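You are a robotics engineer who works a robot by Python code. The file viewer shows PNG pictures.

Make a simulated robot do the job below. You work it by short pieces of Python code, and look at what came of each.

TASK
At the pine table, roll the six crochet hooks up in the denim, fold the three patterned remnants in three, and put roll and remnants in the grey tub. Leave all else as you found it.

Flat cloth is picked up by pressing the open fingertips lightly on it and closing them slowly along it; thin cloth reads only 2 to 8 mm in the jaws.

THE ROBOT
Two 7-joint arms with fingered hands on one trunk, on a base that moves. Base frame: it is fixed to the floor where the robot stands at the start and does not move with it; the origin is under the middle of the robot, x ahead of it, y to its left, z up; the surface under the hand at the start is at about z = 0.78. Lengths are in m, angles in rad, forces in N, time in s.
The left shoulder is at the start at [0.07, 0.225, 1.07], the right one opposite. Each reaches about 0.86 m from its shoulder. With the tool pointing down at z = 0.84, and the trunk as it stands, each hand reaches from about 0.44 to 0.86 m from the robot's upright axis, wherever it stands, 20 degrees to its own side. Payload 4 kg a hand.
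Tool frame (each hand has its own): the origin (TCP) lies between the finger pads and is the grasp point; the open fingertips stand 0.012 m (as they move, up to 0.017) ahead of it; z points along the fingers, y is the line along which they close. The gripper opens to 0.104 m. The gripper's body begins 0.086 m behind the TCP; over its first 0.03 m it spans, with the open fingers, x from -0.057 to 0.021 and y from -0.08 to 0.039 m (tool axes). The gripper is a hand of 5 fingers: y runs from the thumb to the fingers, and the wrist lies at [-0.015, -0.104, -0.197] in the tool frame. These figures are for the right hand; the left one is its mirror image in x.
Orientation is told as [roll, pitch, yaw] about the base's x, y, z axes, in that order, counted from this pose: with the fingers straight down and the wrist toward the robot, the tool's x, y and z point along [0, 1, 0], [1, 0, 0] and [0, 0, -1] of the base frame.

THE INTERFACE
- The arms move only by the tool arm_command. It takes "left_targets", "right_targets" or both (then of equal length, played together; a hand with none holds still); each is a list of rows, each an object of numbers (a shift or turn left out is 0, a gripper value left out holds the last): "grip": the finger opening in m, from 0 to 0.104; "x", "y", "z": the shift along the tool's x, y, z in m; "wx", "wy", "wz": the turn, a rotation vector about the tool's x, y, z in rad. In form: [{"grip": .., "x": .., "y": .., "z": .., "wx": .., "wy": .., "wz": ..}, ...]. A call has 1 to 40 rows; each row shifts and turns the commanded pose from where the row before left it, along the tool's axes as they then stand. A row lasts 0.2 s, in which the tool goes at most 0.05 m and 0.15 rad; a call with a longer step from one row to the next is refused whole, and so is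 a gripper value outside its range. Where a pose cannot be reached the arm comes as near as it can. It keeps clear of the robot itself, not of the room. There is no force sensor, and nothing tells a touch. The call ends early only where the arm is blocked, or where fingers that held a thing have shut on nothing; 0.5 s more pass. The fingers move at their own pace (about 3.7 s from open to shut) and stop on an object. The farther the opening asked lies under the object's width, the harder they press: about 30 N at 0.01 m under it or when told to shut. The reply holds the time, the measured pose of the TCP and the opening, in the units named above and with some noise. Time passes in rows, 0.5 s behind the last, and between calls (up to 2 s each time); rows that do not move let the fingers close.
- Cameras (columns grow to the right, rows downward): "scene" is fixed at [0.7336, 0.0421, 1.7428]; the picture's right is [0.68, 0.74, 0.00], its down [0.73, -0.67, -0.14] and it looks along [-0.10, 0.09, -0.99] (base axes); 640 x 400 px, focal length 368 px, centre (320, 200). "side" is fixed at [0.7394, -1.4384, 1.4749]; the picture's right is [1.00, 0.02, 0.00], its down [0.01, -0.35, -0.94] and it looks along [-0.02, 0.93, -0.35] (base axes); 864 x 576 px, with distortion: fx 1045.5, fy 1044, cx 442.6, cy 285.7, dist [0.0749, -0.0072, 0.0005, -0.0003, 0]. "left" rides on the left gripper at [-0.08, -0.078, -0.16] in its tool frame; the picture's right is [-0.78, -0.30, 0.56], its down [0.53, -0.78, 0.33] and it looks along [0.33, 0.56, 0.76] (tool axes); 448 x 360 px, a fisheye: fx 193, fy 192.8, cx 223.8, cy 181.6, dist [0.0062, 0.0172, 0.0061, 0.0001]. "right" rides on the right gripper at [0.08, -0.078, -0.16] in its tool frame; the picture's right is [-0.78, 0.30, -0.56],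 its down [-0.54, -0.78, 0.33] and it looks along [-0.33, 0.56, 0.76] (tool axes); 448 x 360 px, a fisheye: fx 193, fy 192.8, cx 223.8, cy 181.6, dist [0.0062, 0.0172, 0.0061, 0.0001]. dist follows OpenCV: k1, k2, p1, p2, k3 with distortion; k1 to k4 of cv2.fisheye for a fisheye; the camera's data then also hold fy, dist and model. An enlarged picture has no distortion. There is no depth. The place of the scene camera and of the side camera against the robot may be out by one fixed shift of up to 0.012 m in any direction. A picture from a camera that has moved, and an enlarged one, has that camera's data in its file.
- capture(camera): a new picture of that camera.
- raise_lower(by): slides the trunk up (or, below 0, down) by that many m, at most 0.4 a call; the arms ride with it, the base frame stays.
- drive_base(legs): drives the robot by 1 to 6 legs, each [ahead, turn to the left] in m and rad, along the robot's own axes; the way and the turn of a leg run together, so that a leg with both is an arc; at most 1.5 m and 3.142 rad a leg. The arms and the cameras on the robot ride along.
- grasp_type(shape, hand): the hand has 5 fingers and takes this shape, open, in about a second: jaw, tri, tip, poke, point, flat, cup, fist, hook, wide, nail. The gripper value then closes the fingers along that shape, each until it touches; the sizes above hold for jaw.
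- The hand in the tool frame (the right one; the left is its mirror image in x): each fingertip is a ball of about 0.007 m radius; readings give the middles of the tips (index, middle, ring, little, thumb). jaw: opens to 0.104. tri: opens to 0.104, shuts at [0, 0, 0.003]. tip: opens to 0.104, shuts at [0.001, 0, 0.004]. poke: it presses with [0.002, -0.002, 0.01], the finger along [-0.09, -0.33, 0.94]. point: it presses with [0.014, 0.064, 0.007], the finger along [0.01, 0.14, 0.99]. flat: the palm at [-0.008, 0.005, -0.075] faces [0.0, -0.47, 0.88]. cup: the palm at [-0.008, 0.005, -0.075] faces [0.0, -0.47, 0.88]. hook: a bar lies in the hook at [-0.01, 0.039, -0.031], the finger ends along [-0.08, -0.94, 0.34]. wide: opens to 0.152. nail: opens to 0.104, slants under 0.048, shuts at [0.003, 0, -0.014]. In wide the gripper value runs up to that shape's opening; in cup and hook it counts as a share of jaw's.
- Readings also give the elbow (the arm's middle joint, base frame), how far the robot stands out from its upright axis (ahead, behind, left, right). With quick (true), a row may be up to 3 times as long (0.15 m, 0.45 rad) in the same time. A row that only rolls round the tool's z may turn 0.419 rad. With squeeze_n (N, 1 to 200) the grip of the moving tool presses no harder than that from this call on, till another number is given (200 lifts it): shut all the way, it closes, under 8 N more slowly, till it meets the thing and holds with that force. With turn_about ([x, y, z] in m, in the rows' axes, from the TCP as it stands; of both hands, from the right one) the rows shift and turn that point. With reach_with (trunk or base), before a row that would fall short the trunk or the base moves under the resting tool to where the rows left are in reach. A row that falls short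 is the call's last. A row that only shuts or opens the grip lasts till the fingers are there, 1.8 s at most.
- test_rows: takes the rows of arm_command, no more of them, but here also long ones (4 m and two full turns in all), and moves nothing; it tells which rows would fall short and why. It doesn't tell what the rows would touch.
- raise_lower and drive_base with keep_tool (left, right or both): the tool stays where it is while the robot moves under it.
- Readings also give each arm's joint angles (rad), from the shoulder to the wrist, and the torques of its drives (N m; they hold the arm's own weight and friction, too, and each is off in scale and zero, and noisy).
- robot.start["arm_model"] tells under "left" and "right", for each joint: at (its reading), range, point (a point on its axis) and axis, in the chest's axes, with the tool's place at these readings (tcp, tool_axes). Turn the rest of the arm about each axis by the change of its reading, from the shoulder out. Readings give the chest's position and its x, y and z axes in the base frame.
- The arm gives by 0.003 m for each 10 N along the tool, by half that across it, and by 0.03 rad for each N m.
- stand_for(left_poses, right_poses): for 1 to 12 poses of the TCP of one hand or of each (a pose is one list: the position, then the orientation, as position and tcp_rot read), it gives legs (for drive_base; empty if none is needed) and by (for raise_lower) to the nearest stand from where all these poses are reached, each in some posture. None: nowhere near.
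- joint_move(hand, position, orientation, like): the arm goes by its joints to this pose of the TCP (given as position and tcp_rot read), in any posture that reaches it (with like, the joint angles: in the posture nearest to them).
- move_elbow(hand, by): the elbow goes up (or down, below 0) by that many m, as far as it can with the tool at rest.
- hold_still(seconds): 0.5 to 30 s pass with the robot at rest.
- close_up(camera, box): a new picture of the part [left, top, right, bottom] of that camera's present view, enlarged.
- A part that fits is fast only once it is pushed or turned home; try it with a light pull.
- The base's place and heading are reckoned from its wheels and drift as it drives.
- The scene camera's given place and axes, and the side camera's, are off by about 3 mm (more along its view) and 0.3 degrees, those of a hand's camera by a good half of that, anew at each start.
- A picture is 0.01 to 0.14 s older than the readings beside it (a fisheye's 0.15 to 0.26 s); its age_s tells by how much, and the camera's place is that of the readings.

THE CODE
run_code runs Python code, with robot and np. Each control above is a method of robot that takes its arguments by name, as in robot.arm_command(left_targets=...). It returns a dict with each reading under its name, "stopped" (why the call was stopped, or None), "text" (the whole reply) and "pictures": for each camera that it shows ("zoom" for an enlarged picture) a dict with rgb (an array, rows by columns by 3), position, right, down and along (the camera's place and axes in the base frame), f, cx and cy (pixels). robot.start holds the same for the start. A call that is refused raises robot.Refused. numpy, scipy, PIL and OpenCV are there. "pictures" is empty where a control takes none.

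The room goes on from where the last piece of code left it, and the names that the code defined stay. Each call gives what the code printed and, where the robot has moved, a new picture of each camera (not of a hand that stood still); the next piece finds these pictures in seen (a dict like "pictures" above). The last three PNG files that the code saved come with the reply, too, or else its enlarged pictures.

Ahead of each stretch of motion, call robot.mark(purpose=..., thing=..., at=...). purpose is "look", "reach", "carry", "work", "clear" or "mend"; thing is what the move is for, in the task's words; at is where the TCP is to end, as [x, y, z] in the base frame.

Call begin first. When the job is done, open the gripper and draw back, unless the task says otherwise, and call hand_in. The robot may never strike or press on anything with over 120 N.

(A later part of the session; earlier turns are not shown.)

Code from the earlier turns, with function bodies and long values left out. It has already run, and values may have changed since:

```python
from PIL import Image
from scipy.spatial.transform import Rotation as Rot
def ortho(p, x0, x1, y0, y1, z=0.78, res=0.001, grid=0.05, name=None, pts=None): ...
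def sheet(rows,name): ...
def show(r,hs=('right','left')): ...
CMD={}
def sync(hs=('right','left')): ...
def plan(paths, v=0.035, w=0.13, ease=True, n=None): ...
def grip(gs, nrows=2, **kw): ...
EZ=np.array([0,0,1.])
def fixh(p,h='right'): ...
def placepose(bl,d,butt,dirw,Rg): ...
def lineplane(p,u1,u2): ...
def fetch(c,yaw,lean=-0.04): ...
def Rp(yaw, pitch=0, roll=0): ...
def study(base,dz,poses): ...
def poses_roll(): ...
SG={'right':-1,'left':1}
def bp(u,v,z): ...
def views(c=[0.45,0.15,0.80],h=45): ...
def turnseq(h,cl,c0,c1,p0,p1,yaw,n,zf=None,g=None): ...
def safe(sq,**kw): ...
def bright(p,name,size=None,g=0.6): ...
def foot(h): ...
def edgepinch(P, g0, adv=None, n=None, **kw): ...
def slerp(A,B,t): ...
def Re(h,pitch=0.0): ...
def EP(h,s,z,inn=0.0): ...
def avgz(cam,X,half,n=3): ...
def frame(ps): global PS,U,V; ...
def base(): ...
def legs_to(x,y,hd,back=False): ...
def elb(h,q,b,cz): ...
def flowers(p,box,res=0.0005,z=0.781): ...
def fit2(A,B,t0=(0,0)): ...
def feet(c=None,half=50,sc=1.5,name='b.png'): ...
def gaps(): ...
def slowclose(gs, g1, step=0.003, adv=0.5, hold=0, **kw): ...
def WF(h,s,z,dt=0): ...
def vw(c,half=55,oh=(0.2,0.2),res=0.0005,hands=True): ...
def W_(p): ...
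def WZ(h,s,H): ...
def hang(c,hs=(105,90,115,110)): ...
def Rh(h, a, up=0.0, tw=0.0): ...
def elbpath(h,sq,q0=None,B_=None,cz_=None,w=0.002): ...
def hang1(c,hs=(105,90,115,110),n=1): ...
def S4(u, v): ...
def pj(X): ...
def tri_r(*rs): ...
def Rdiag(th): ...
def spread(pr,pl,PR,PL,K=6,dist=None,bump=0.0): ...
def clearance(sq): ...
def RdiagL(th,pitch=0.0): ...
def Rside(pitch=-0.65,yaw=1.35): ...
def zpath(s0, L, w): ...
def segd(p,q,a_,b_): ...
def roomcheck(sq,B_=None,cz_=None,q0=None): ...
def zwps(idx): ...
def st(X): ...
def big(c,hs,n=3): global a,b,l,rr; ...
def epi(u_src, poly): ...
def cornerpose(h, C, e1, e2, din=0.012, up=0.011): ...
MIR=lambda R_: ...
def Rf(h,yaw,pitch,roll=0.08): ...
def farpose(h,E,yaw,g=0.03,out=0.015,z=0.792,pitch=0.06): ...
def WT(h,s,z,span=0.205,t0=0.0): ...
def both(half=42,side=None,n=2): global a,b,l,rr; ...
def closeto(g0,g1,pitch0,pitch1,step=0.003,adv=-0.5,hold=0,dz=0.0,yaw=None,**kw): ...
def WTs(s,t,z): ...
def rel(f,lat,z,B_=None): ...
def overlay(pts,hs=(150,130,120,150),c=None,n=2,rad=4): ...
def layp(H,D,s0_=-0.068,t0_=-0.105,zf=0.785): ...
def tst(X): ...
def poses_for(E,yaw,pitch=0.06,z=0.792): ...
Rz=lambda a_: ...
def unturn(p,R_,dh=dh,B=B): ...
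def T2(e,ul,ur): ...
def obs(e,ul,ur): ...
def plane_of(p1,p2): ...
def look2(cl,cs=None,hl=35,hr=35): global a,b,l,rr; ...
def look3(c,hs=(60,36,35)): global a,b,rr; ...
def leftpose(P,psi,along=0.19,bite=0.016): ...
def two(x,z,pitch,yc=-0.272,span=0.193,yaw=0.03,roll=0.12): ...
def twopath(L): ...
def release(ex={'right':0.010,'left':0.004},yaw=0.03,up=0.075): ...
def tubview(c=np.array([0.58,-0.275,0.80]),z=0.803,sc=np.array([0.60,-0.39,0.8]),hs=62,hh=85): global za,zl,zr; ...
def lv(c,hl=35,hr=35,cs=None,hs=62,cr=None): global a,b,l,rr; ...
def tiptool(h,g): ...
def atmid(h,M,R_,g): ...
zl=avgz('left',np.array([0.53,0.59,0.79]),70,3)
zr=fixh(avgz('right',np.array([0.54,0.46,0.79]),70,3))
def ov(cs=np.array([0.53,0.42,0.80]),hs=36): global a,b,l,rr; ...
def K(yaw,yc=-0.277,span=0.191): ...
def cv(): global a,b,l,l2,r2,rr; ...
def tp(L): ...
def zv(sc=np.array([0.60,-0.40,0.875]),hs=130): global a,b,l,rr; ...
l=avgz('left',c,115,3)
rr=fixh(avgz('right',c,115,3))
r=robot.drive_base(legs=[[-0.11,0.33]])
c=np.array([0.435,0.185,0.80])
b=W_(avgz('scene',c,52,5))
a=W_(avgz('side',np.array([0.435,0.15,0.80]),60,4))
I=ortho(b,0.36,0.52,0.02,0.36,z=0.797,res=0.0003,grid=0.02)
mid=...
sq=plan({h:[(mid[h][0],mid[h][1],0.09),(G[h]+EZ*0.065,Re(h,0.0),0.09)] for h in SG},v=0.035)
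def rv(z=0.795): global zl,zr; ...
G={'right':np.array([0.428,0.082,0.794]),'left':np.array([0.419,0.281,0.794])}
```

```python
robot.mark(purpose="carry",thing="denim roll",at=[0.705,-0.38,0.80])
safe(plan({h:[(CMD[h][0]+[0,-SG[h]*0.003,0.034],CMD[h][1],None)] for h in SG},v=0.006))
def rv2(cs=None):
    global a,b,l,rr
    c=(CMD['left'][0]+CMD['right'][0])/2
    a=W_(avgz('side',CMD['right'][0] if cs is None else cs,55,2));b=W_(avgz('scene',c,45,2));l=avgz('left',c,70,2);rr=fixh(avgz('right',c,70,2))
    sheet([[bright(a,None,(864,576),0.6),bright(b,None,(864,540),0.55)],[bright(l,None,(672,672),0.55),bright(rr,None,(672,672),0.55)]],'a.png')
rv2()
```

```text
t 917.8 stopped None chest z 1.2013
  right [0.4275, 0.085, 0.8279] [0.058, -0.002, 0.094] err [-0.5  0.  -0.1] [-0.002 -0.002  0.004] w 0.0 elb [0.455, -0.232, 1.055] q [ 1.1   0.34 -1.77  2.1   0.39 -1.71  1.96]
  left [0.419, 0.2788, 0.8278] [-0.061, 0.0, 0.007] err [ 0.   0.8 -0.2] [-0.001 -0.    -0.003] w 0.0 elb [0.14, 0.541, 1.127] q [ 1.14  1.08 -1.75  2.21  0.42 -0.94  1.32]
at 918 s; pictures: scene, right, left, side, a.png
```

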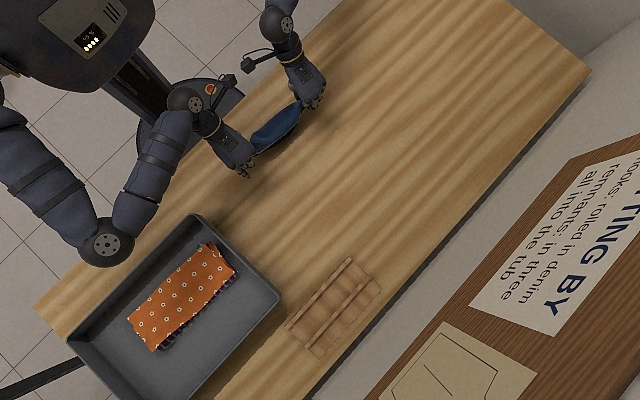

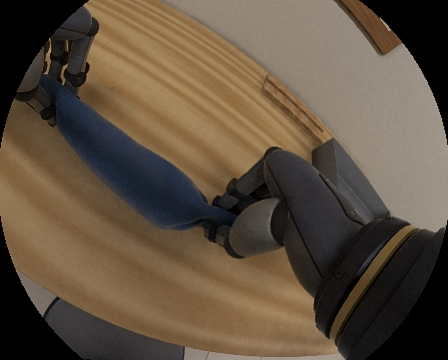

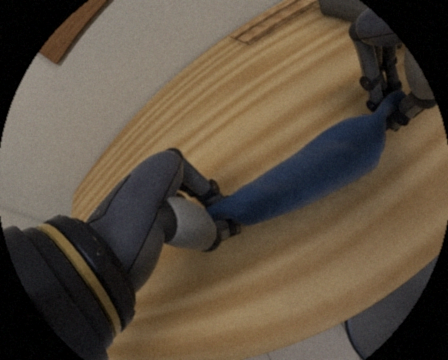

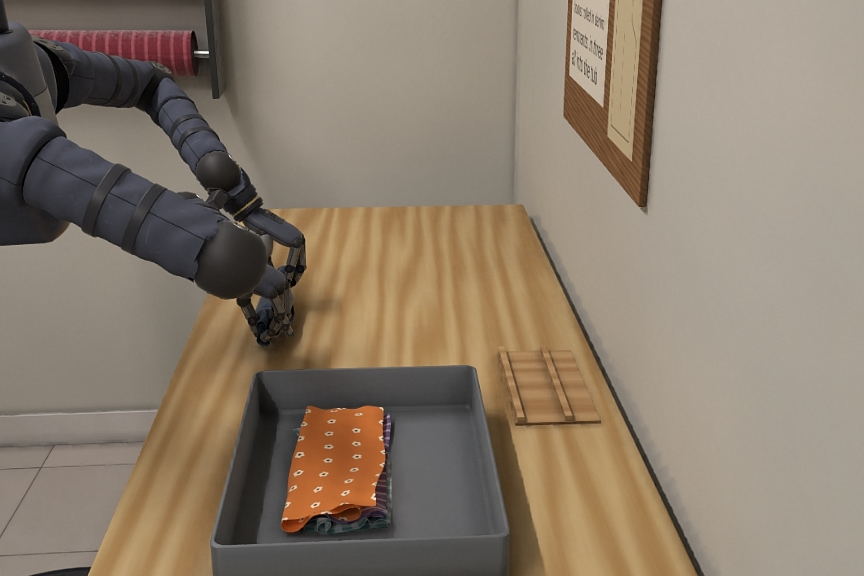

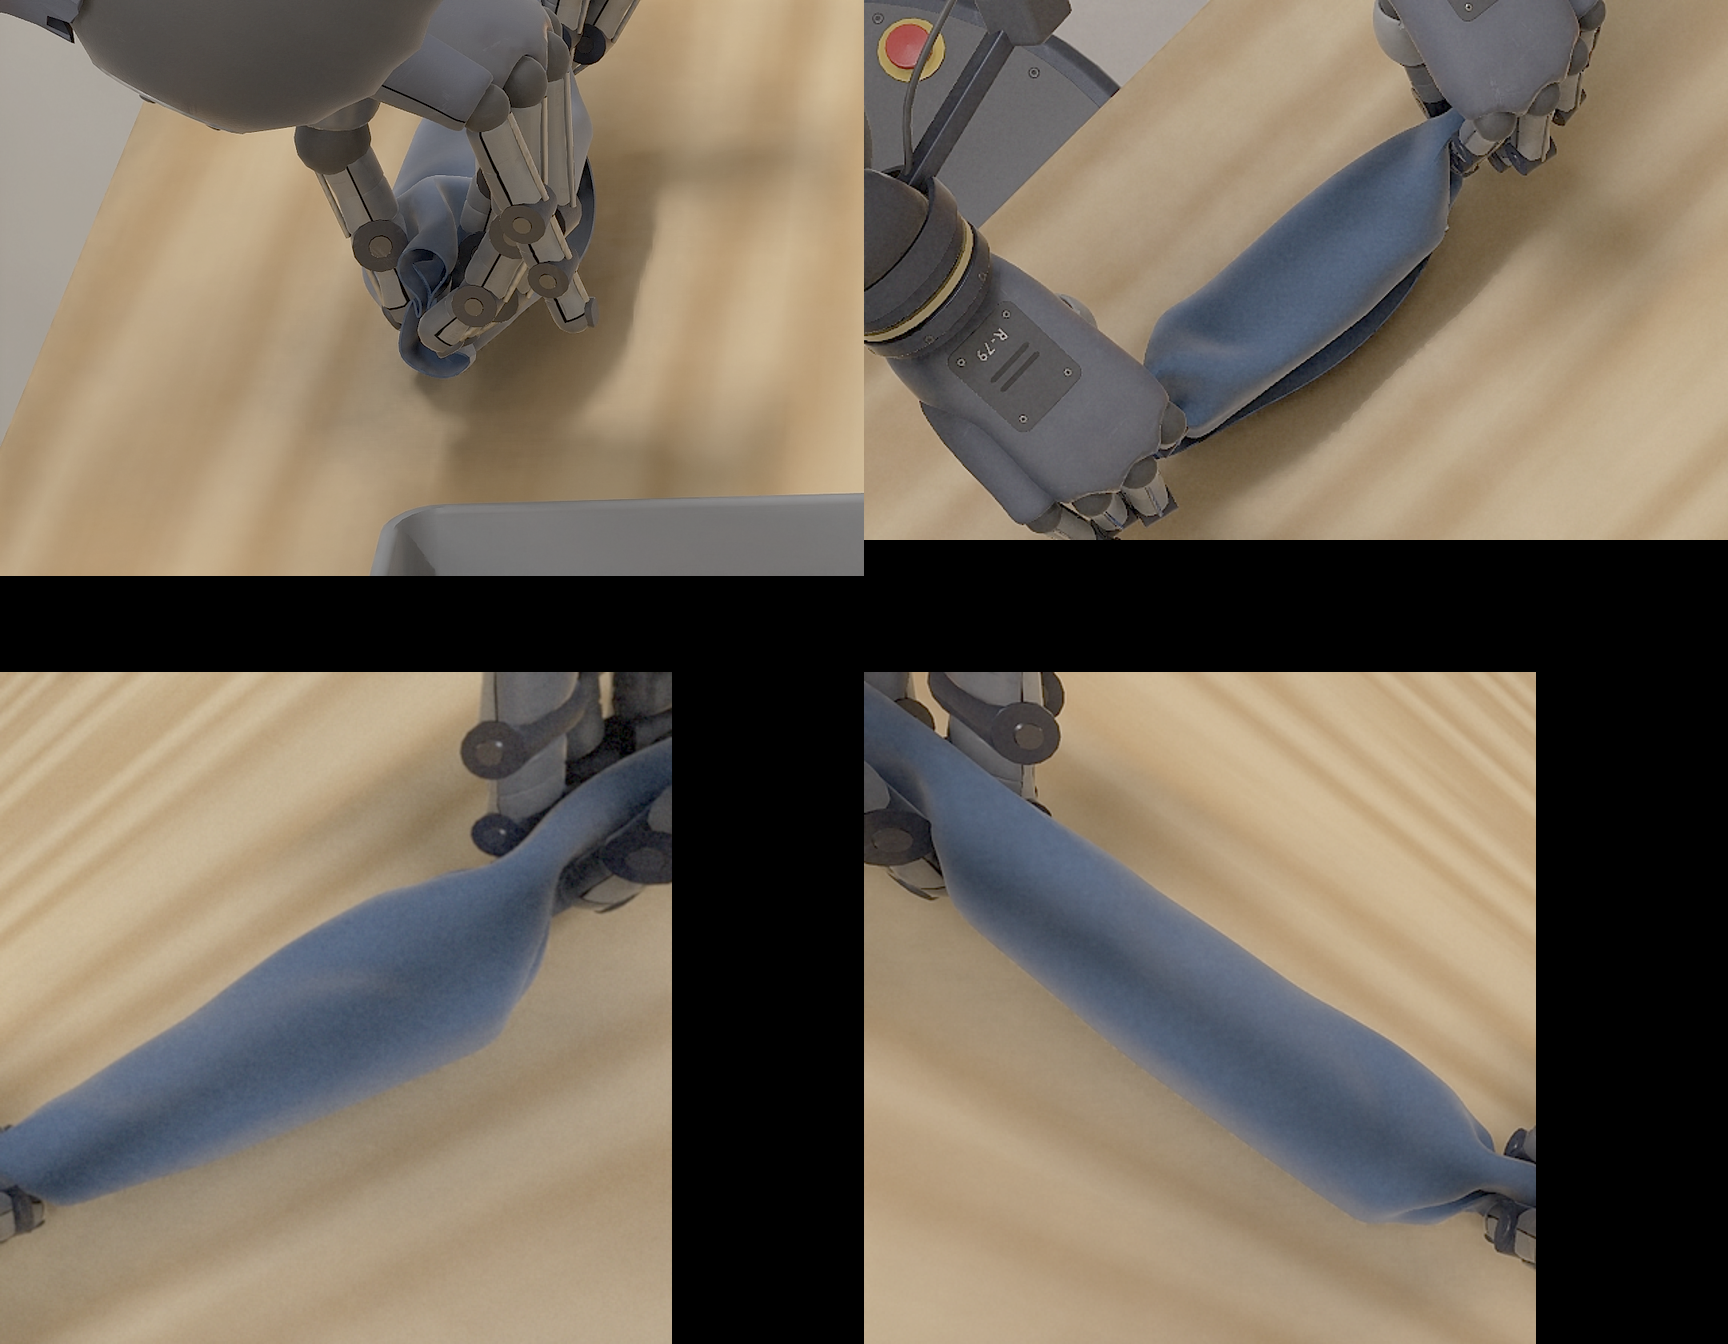

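```python
robot.mark(purpose="carry",thing="denim roll",at=[0.705,-0.38,0.80])
def rigid(c,dyaw,pitch=0.0,P0=None):
    P0=P0 or H0;c0=(P0['right'][0]+P0['left'][0])/2
    return {h:(np.array(c)+Rz(dyaw)@(P0[h][0]-c0),Rz(dyaw)@Rot.from_rotvec(pitch*np.array([-np.sin(0.05),np.cos(0.05),0])).as_matrix()@P0[h][1],None) for h in SG}
def rpath(L):
    W=[rigid(*x) for x in L];return {h:[w[h] for w in W] for h in SG}
H0={h:(CMD[h][0].copy(),CMD[h][1].copy()) for h in SG};c0=(H0['right'][0]+H0['left'][0])/2
print(c0,H0['left'][0]-H0['right'][0])
safe(plan(rpath([(c0+[0.012,0,0.04],0.02),(c0+[0.06,-0.005,0.08],0.12)]),v=0.014))
rv2()
```

```text
[0.4235 0.1815 0.828 ] [-0.009  0.193  0.   ]
t 920.6 stopped None chest z 1.2011
  right [0.499, 0.0816, 0.9079] [0.054, -0.002, 0.206] err [-0.5  0.4 -0.1] [-0.005 -0.003 -0.004] w 0.0 elb [0.474, -0.267, 1.117] q [ 1.3   0.47 -1.62  2.09  0.62 -1.56  1.69]
  left [0.4677, 0.2724, 0.9079] [-0.061, -0.002, 0.129] err [ 0.2  0.6 -0.1] [-0.001 -0.002 -0.001] w 0.0 elb [0.179, 0.533, 1.153] q [ 1.33  0.99 -1.65  2.2   0.69 -1.15  1.33]
at 921 s; pictures: scene, right, left, side, a.png
```

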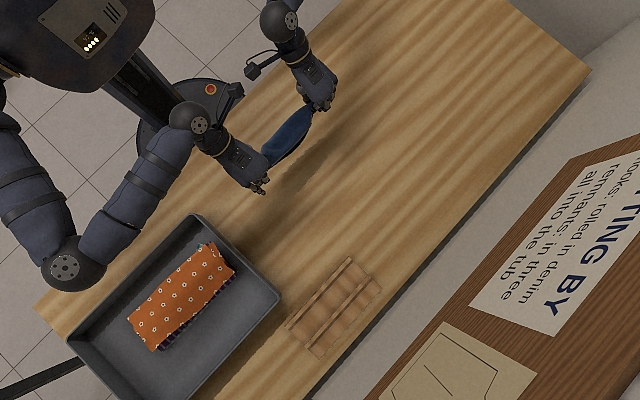

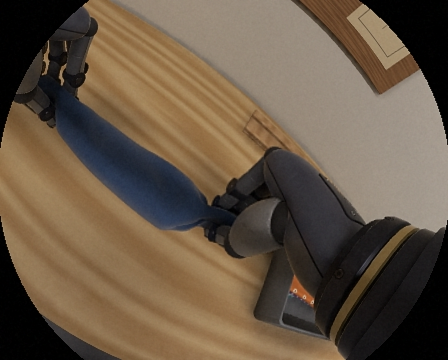

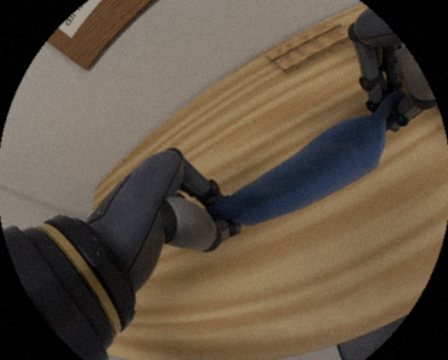

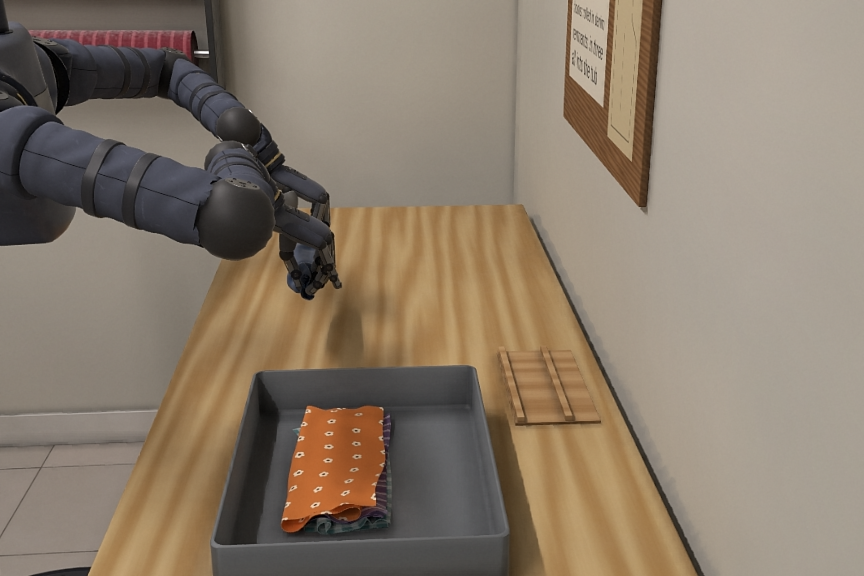

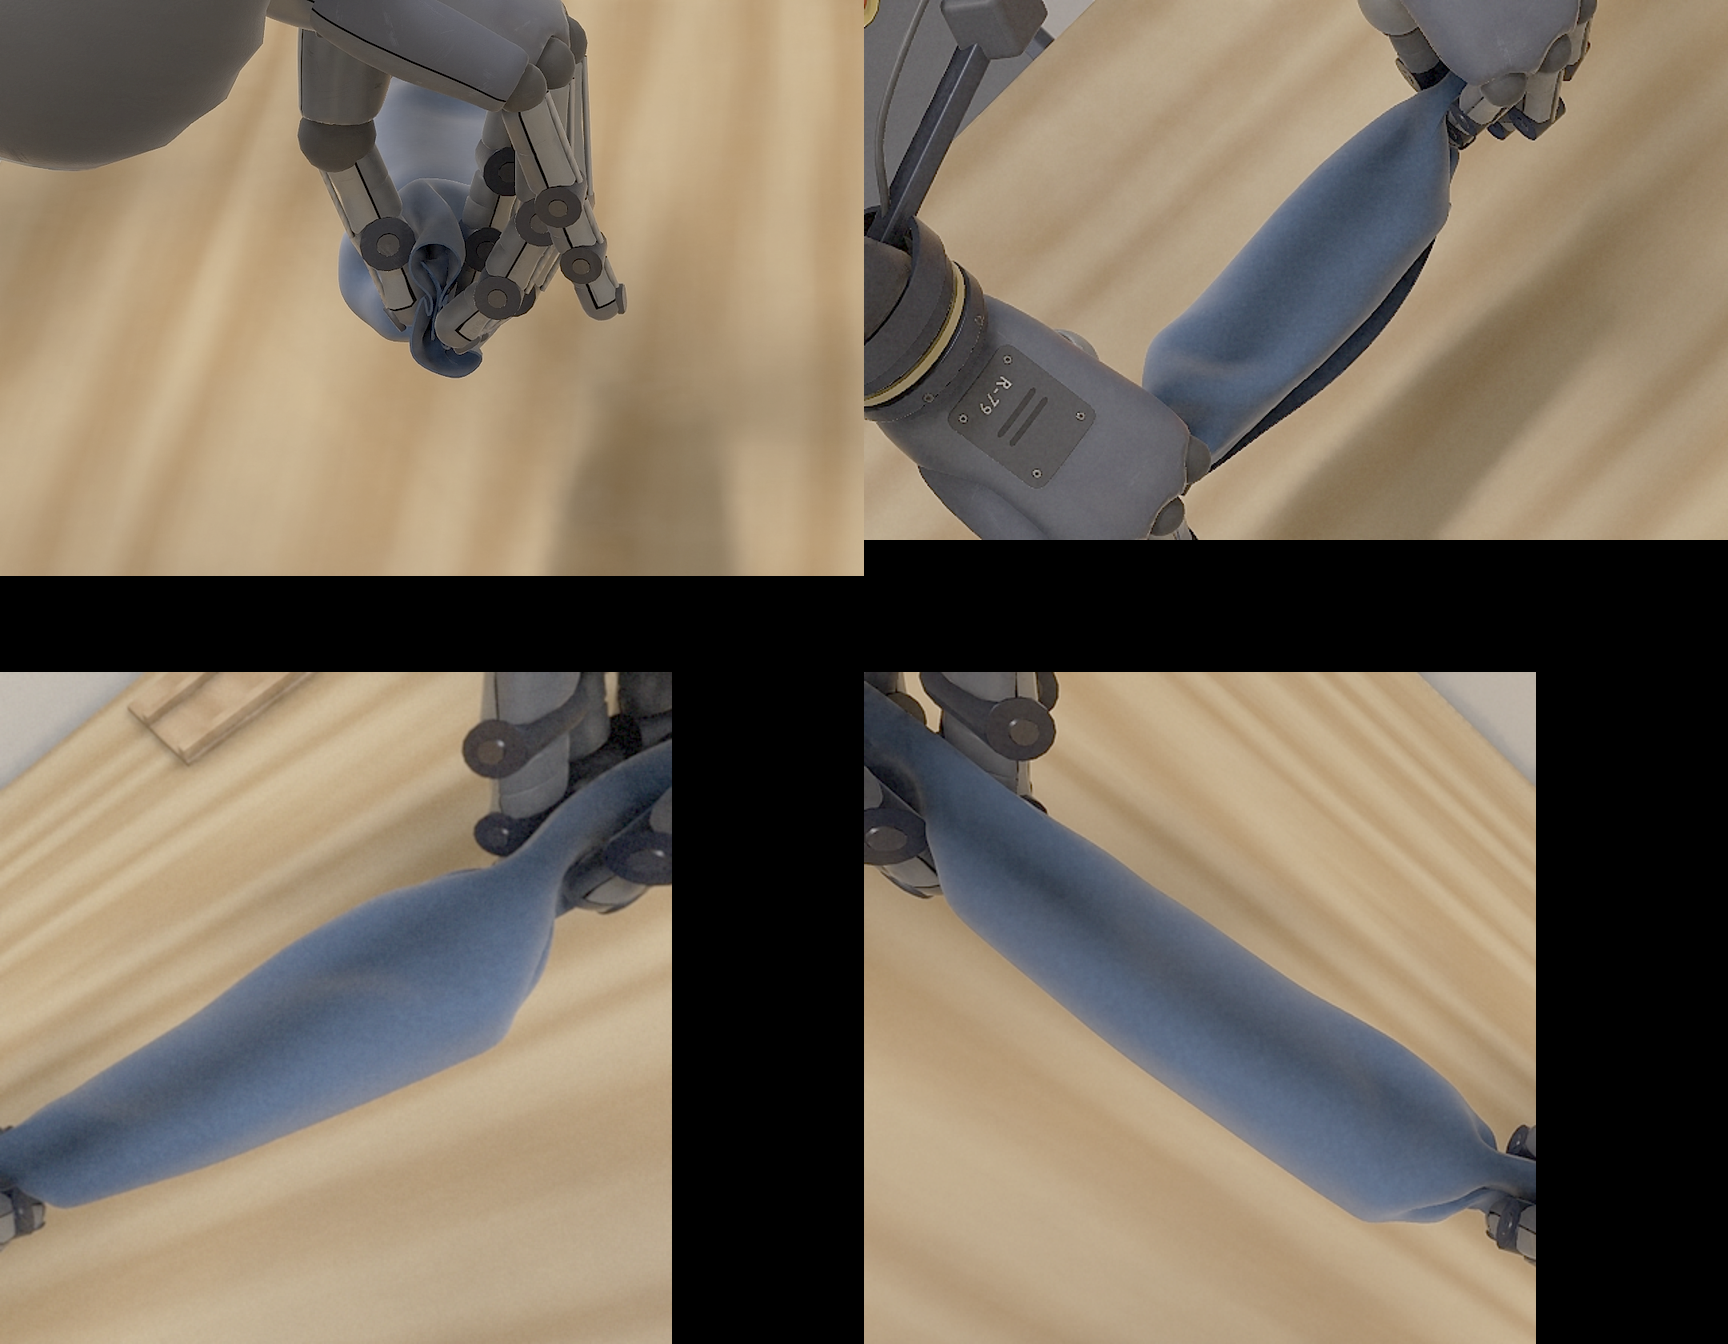

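```python
r=robot.drive_base(legs=[[0.03,-0.45]]);show(r);sync()
rv2()
H0={h:(CMD[h][0].copy(),CMD[h][1].copy()) for h in SG};c0=(H0['right'][0]+H0['left'][0])/2;v=H0['left'][0]-H0['right'][0]
yaw0=np.arctan2(-v[0],v[1]);print(c0,v,np.linalg.norm(v),yaw0)
```

```text
t 931.3 stopped None base [0.0662, -0.002, -0.217] chest [0.0688, -0.0047, 1.2011]
  right [0.5194, -0.1283, 0.9079] [0.054, -0.002, -0.248] w 0.0 q [1.293, 0.468, -1.618, 2.093, 0.621, -1.564, 1.693] elb [0.345, -0.431, 1.1171]
  left [0.5748, 0.0569, 0.908] [-0.061, -0.002, -0.325] w 0.0 q [1.333, 0.993, -1.649, 2.206, 0.686, -1.147, 1.33] elb [0.43, 0.418, 1.153]
[ 0.5471 -0.0357  0.908 ] [0.0554 0.1852 0.0001] 0.19330858749677937 -0.2906640089933783
at 931 s; pictures: scene, right, left, side, a.png
```

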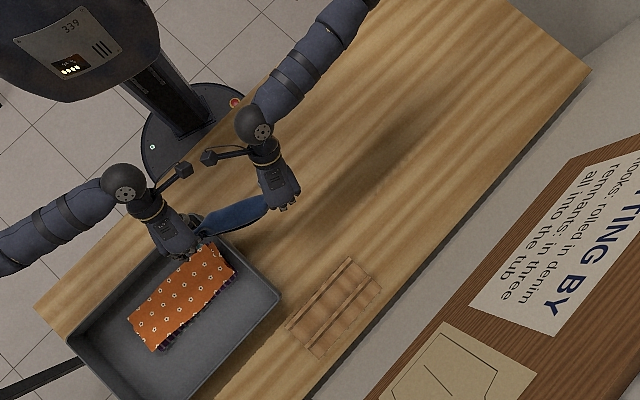

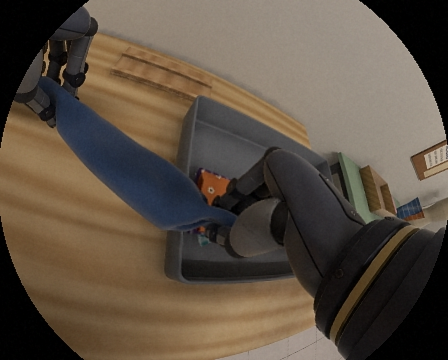

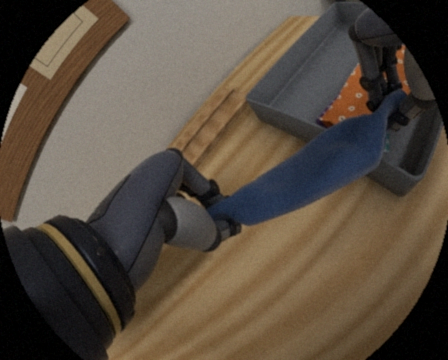

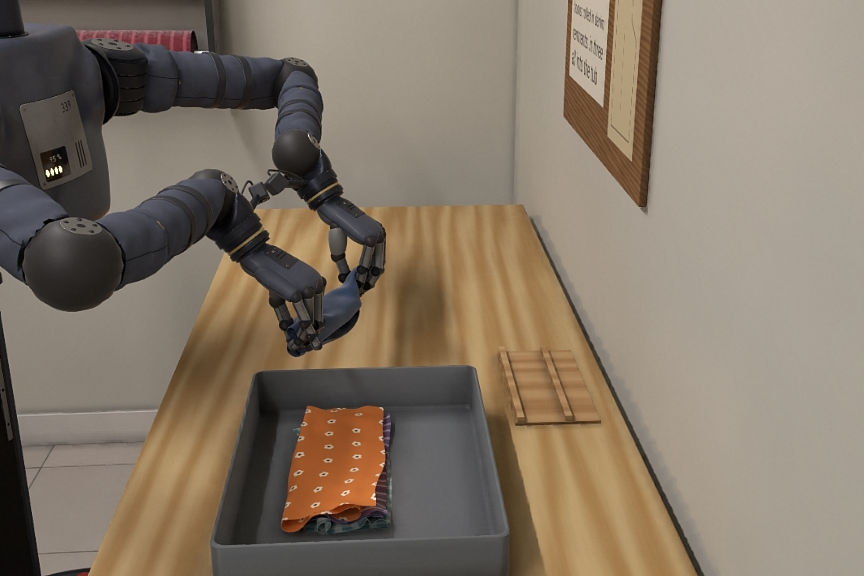

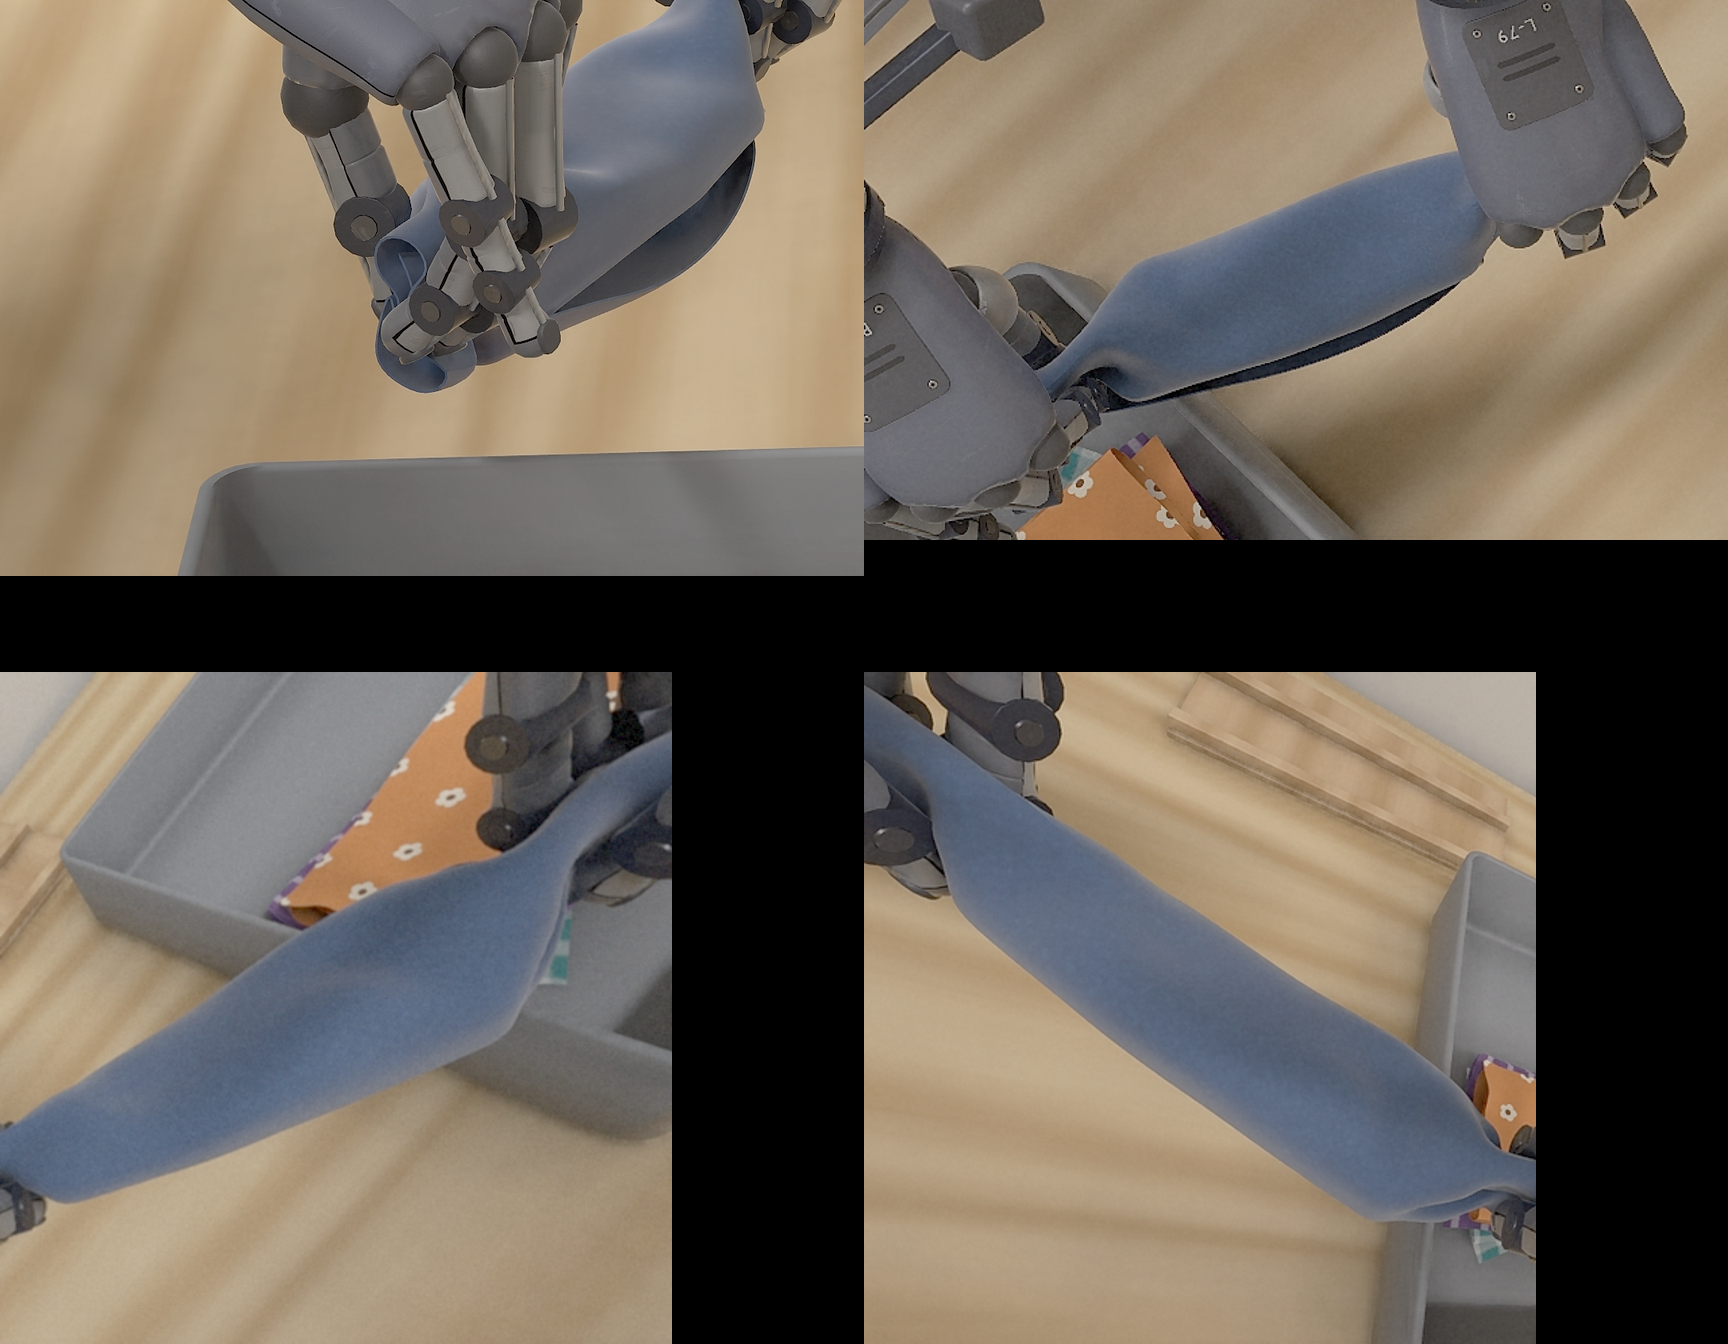

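```python
L=[([0.635,-0.185,0.908],-0.08-yaw0),([0.69,-0.29,0.897],0.07-yaw0),([0.697,-0.30,0.868],0.08-yaw0)]
sq=plan(rpath(L),v=[0.028,0.028,0.014]);roomcheck(sq)
safe(sq)
c=np.array([0.68,-0.30,0.80]);zl=avgz('left',c,95,3);zr=fixh(avgz('right',c,95,3))
rows=[]
for z in (0.79,0.85):
    rows.append([bright(dict(rgb=np.array(I)),None,I.size,0.65) for I in (ortho(zl,0.60,0.81,-0.52,-0.08,z=z,res=0.0005,grid=0.02),ortho(zr,0.60,0.81,-0.52,-0.08,z=z,res=0.0005,grid=0.02))])
o=Image.new('RGB',(rows[0][0].size[0]*2,rows[0][0].size[1]*2))
for i in range(2):
    for j in range(2): o.paste(rows[i][j],(j*rows[0][0].size[0],i*rows[0][0].size[1]))
o.save('a.png');bright(W_(avgz('side',np.array([0.69,-0.39,0.85]),90,2)),None,(1296,864),0.65).save('b.png')
```

```text
right rim dist forearm/hand/cam [0.227 0.144 0.222] min z elbow/wrist/cam [1.121 1.064 1.032] ikerr 0.0 q end [ 1.3   0.66 -1.51  1.07  1.43 -0.72  0.1 ] elb [ 0.3  -0.48  1.13]
left rim dist forearm/hand/cam [0.224 0.146 0.223] min z elbow/wrist/cam [1.114 1.064 1.032] ikerr 0.0 q end [ 1.3  -0.01 -1.6   1.07  0.7  -1.28  1.53] elb [0.49 0.11 1.11]
t 935.5 stopped None chest z 1.2015
  right [0.705, -0.3976, 0.8674] [0.051, -0.004, 0.119] err [ 0.3 -1.3 -0.6] [-0.003 -0.002 -0.004] w 0.0 elb [0.304, -0.481, 1.132] q [ 1.31  0.67 -1.54  1.1   1.42 -0.7   0.13]
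  left [0.6897, -0.2032, 0.868] [-0.059, -0.002, 0.042] err [ 0.4  0.5 -0. ] [ 0.002  0.    -0.004] w 0.0 elb [0.491, 0.112, 1.111] q [ 1.3   0.   -1.58  1.09  0.68 -1.29  1.53]
at 936 s; pictures: scene, right, left, side, a.png, b.png
```

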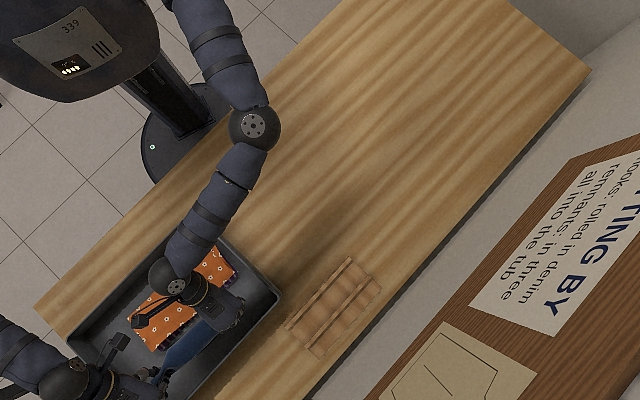

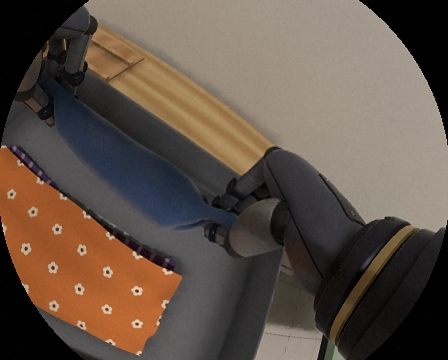

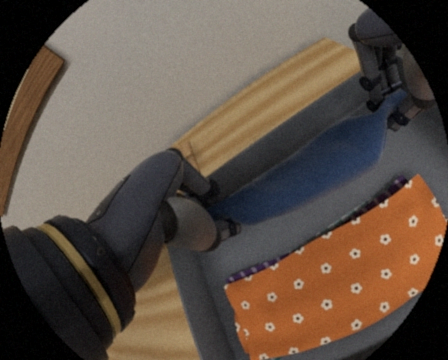

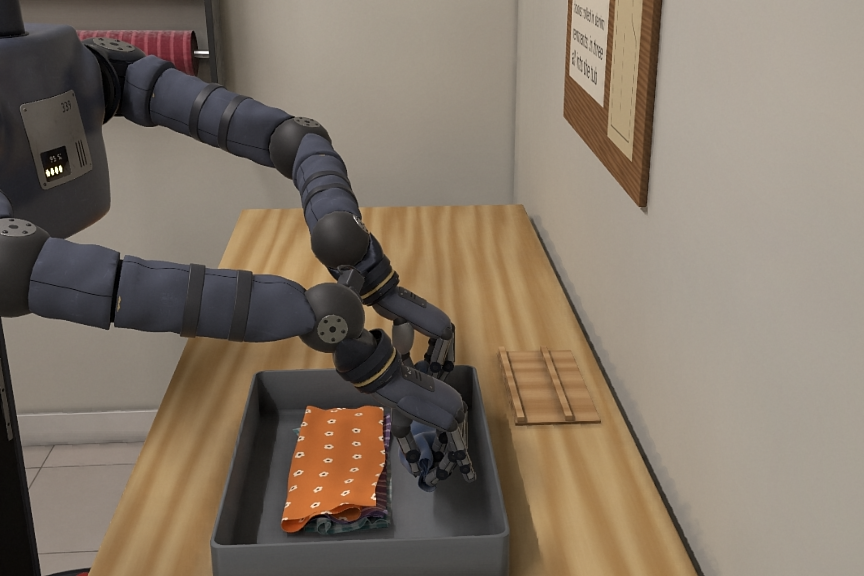

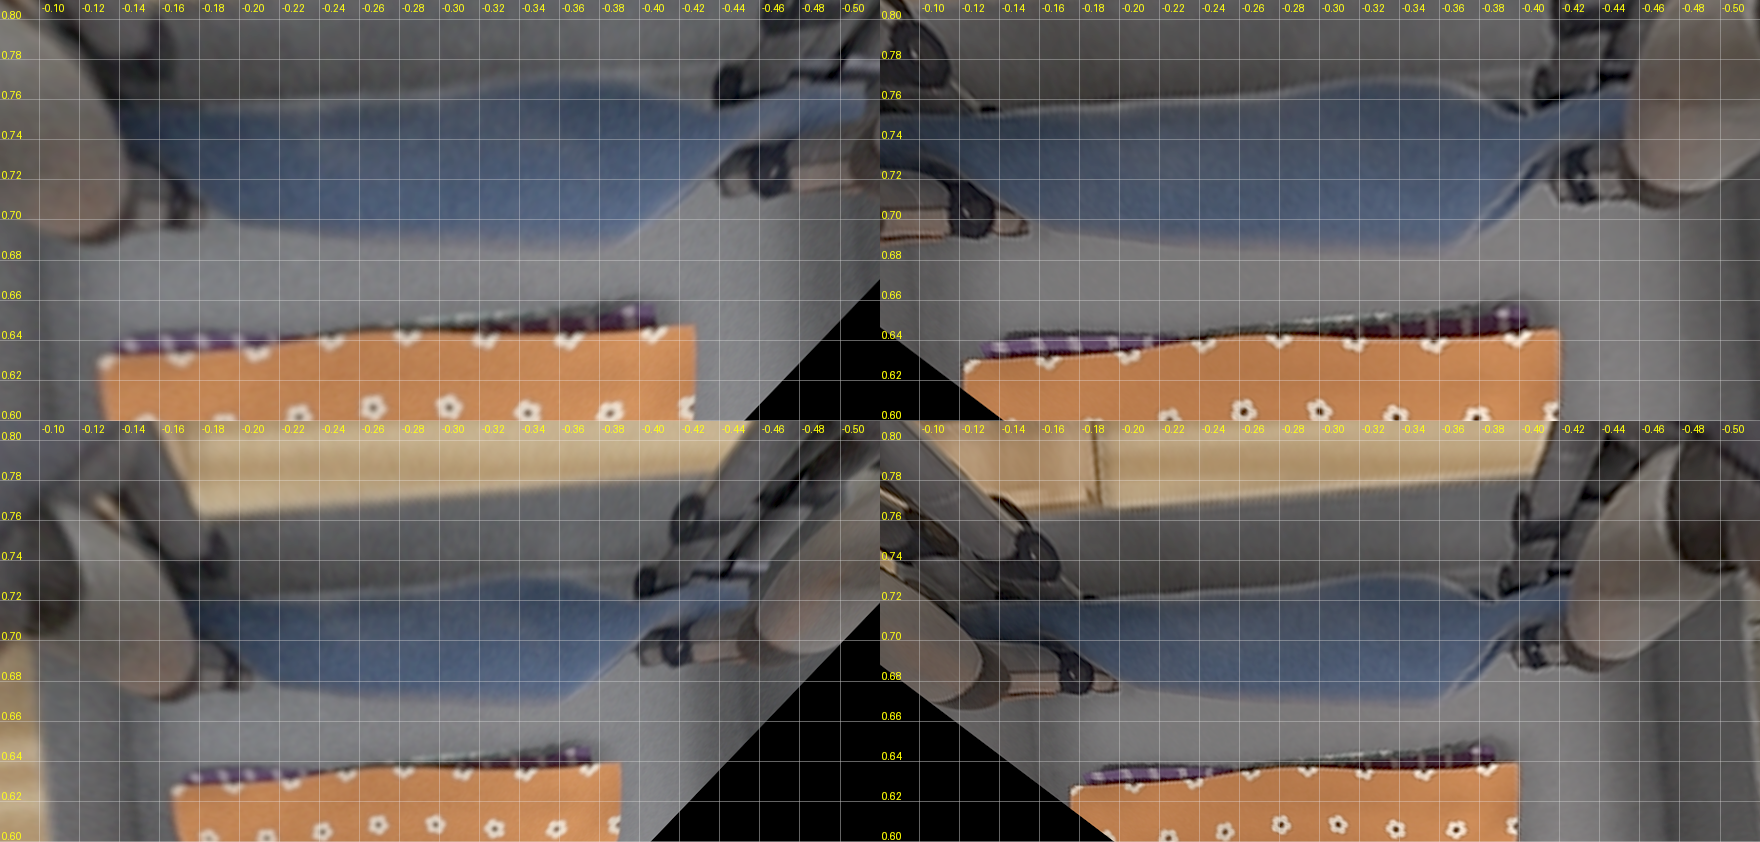

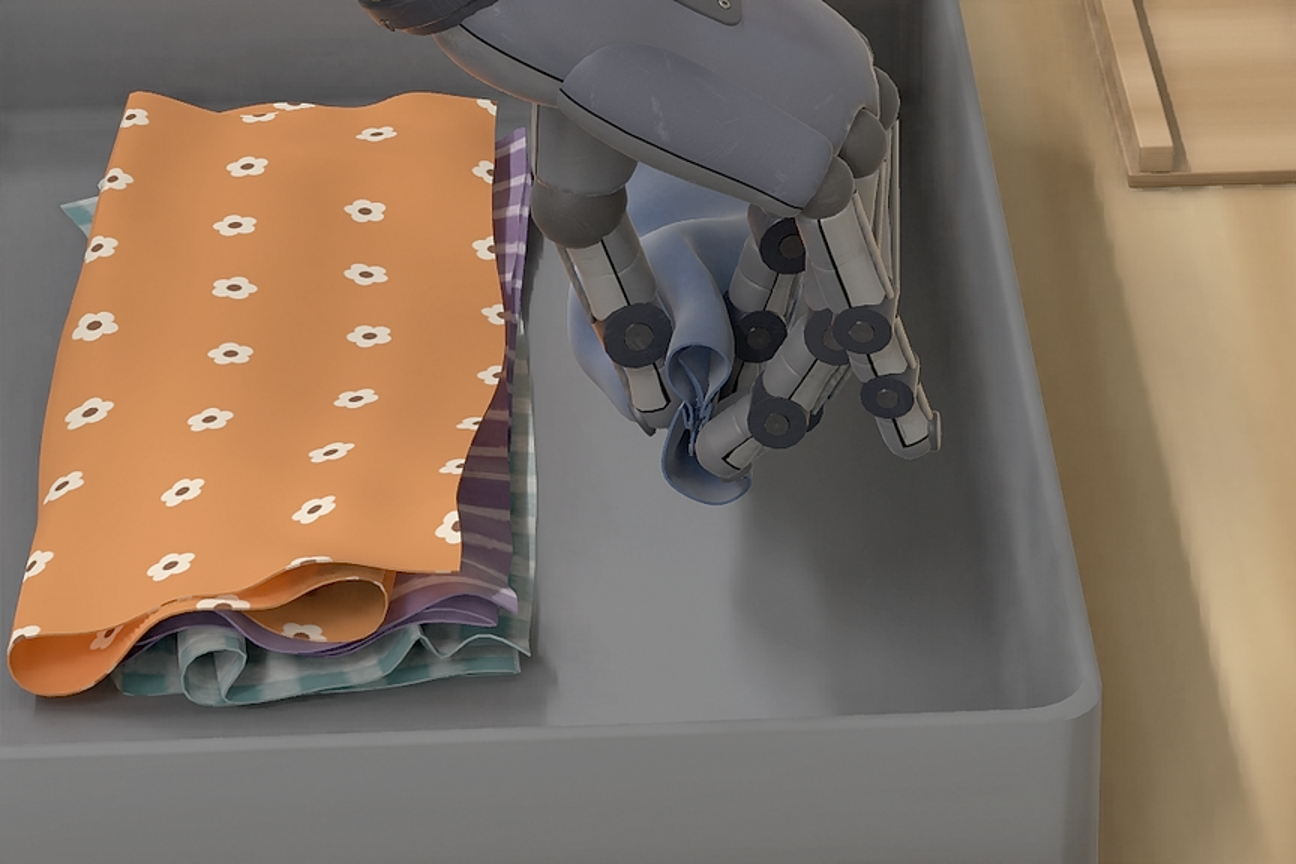

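```python
robot.mark(purpose="carry",thing="denim roll",at=[0.709,-0.397,0.802])
safe(plan(rpath([([0.701,-0.30,0.828],0.08-yaw0),([0.701,-0.30,0.802],0.08-yaw0)]),v=[0.016,0.008]))
rv2(cs=np.array([0.70,-0.39,0.815]))
```

```text
t 937.2 stopped None chest z 1.2021
  right [0.709, -0.3969, 0.8025] [0.052, -0.004, 0.119] err [ 0.3 -0.6  0.5] [-0.002 -0.002 -0.004] w 0.0 elb [0.314, -0.458, 1.097] q [ 1.19  0.58 -1.52  0.93  1.45 -0.61  0.02]
  left [0.6936, -0.2037, 0.8028] [-0.059, -0.002, 0.042] err [ 0.3 -0.   0.7] [ 0.002  0.    -0.004] w 0.0 elb [0.476, 0.096, 1.081] q [ 1.2  -0.06 -1.63  0.93  0.62 -1.16  1.54]
at 937 s; pictures: scene, right, left, side, a.png
```

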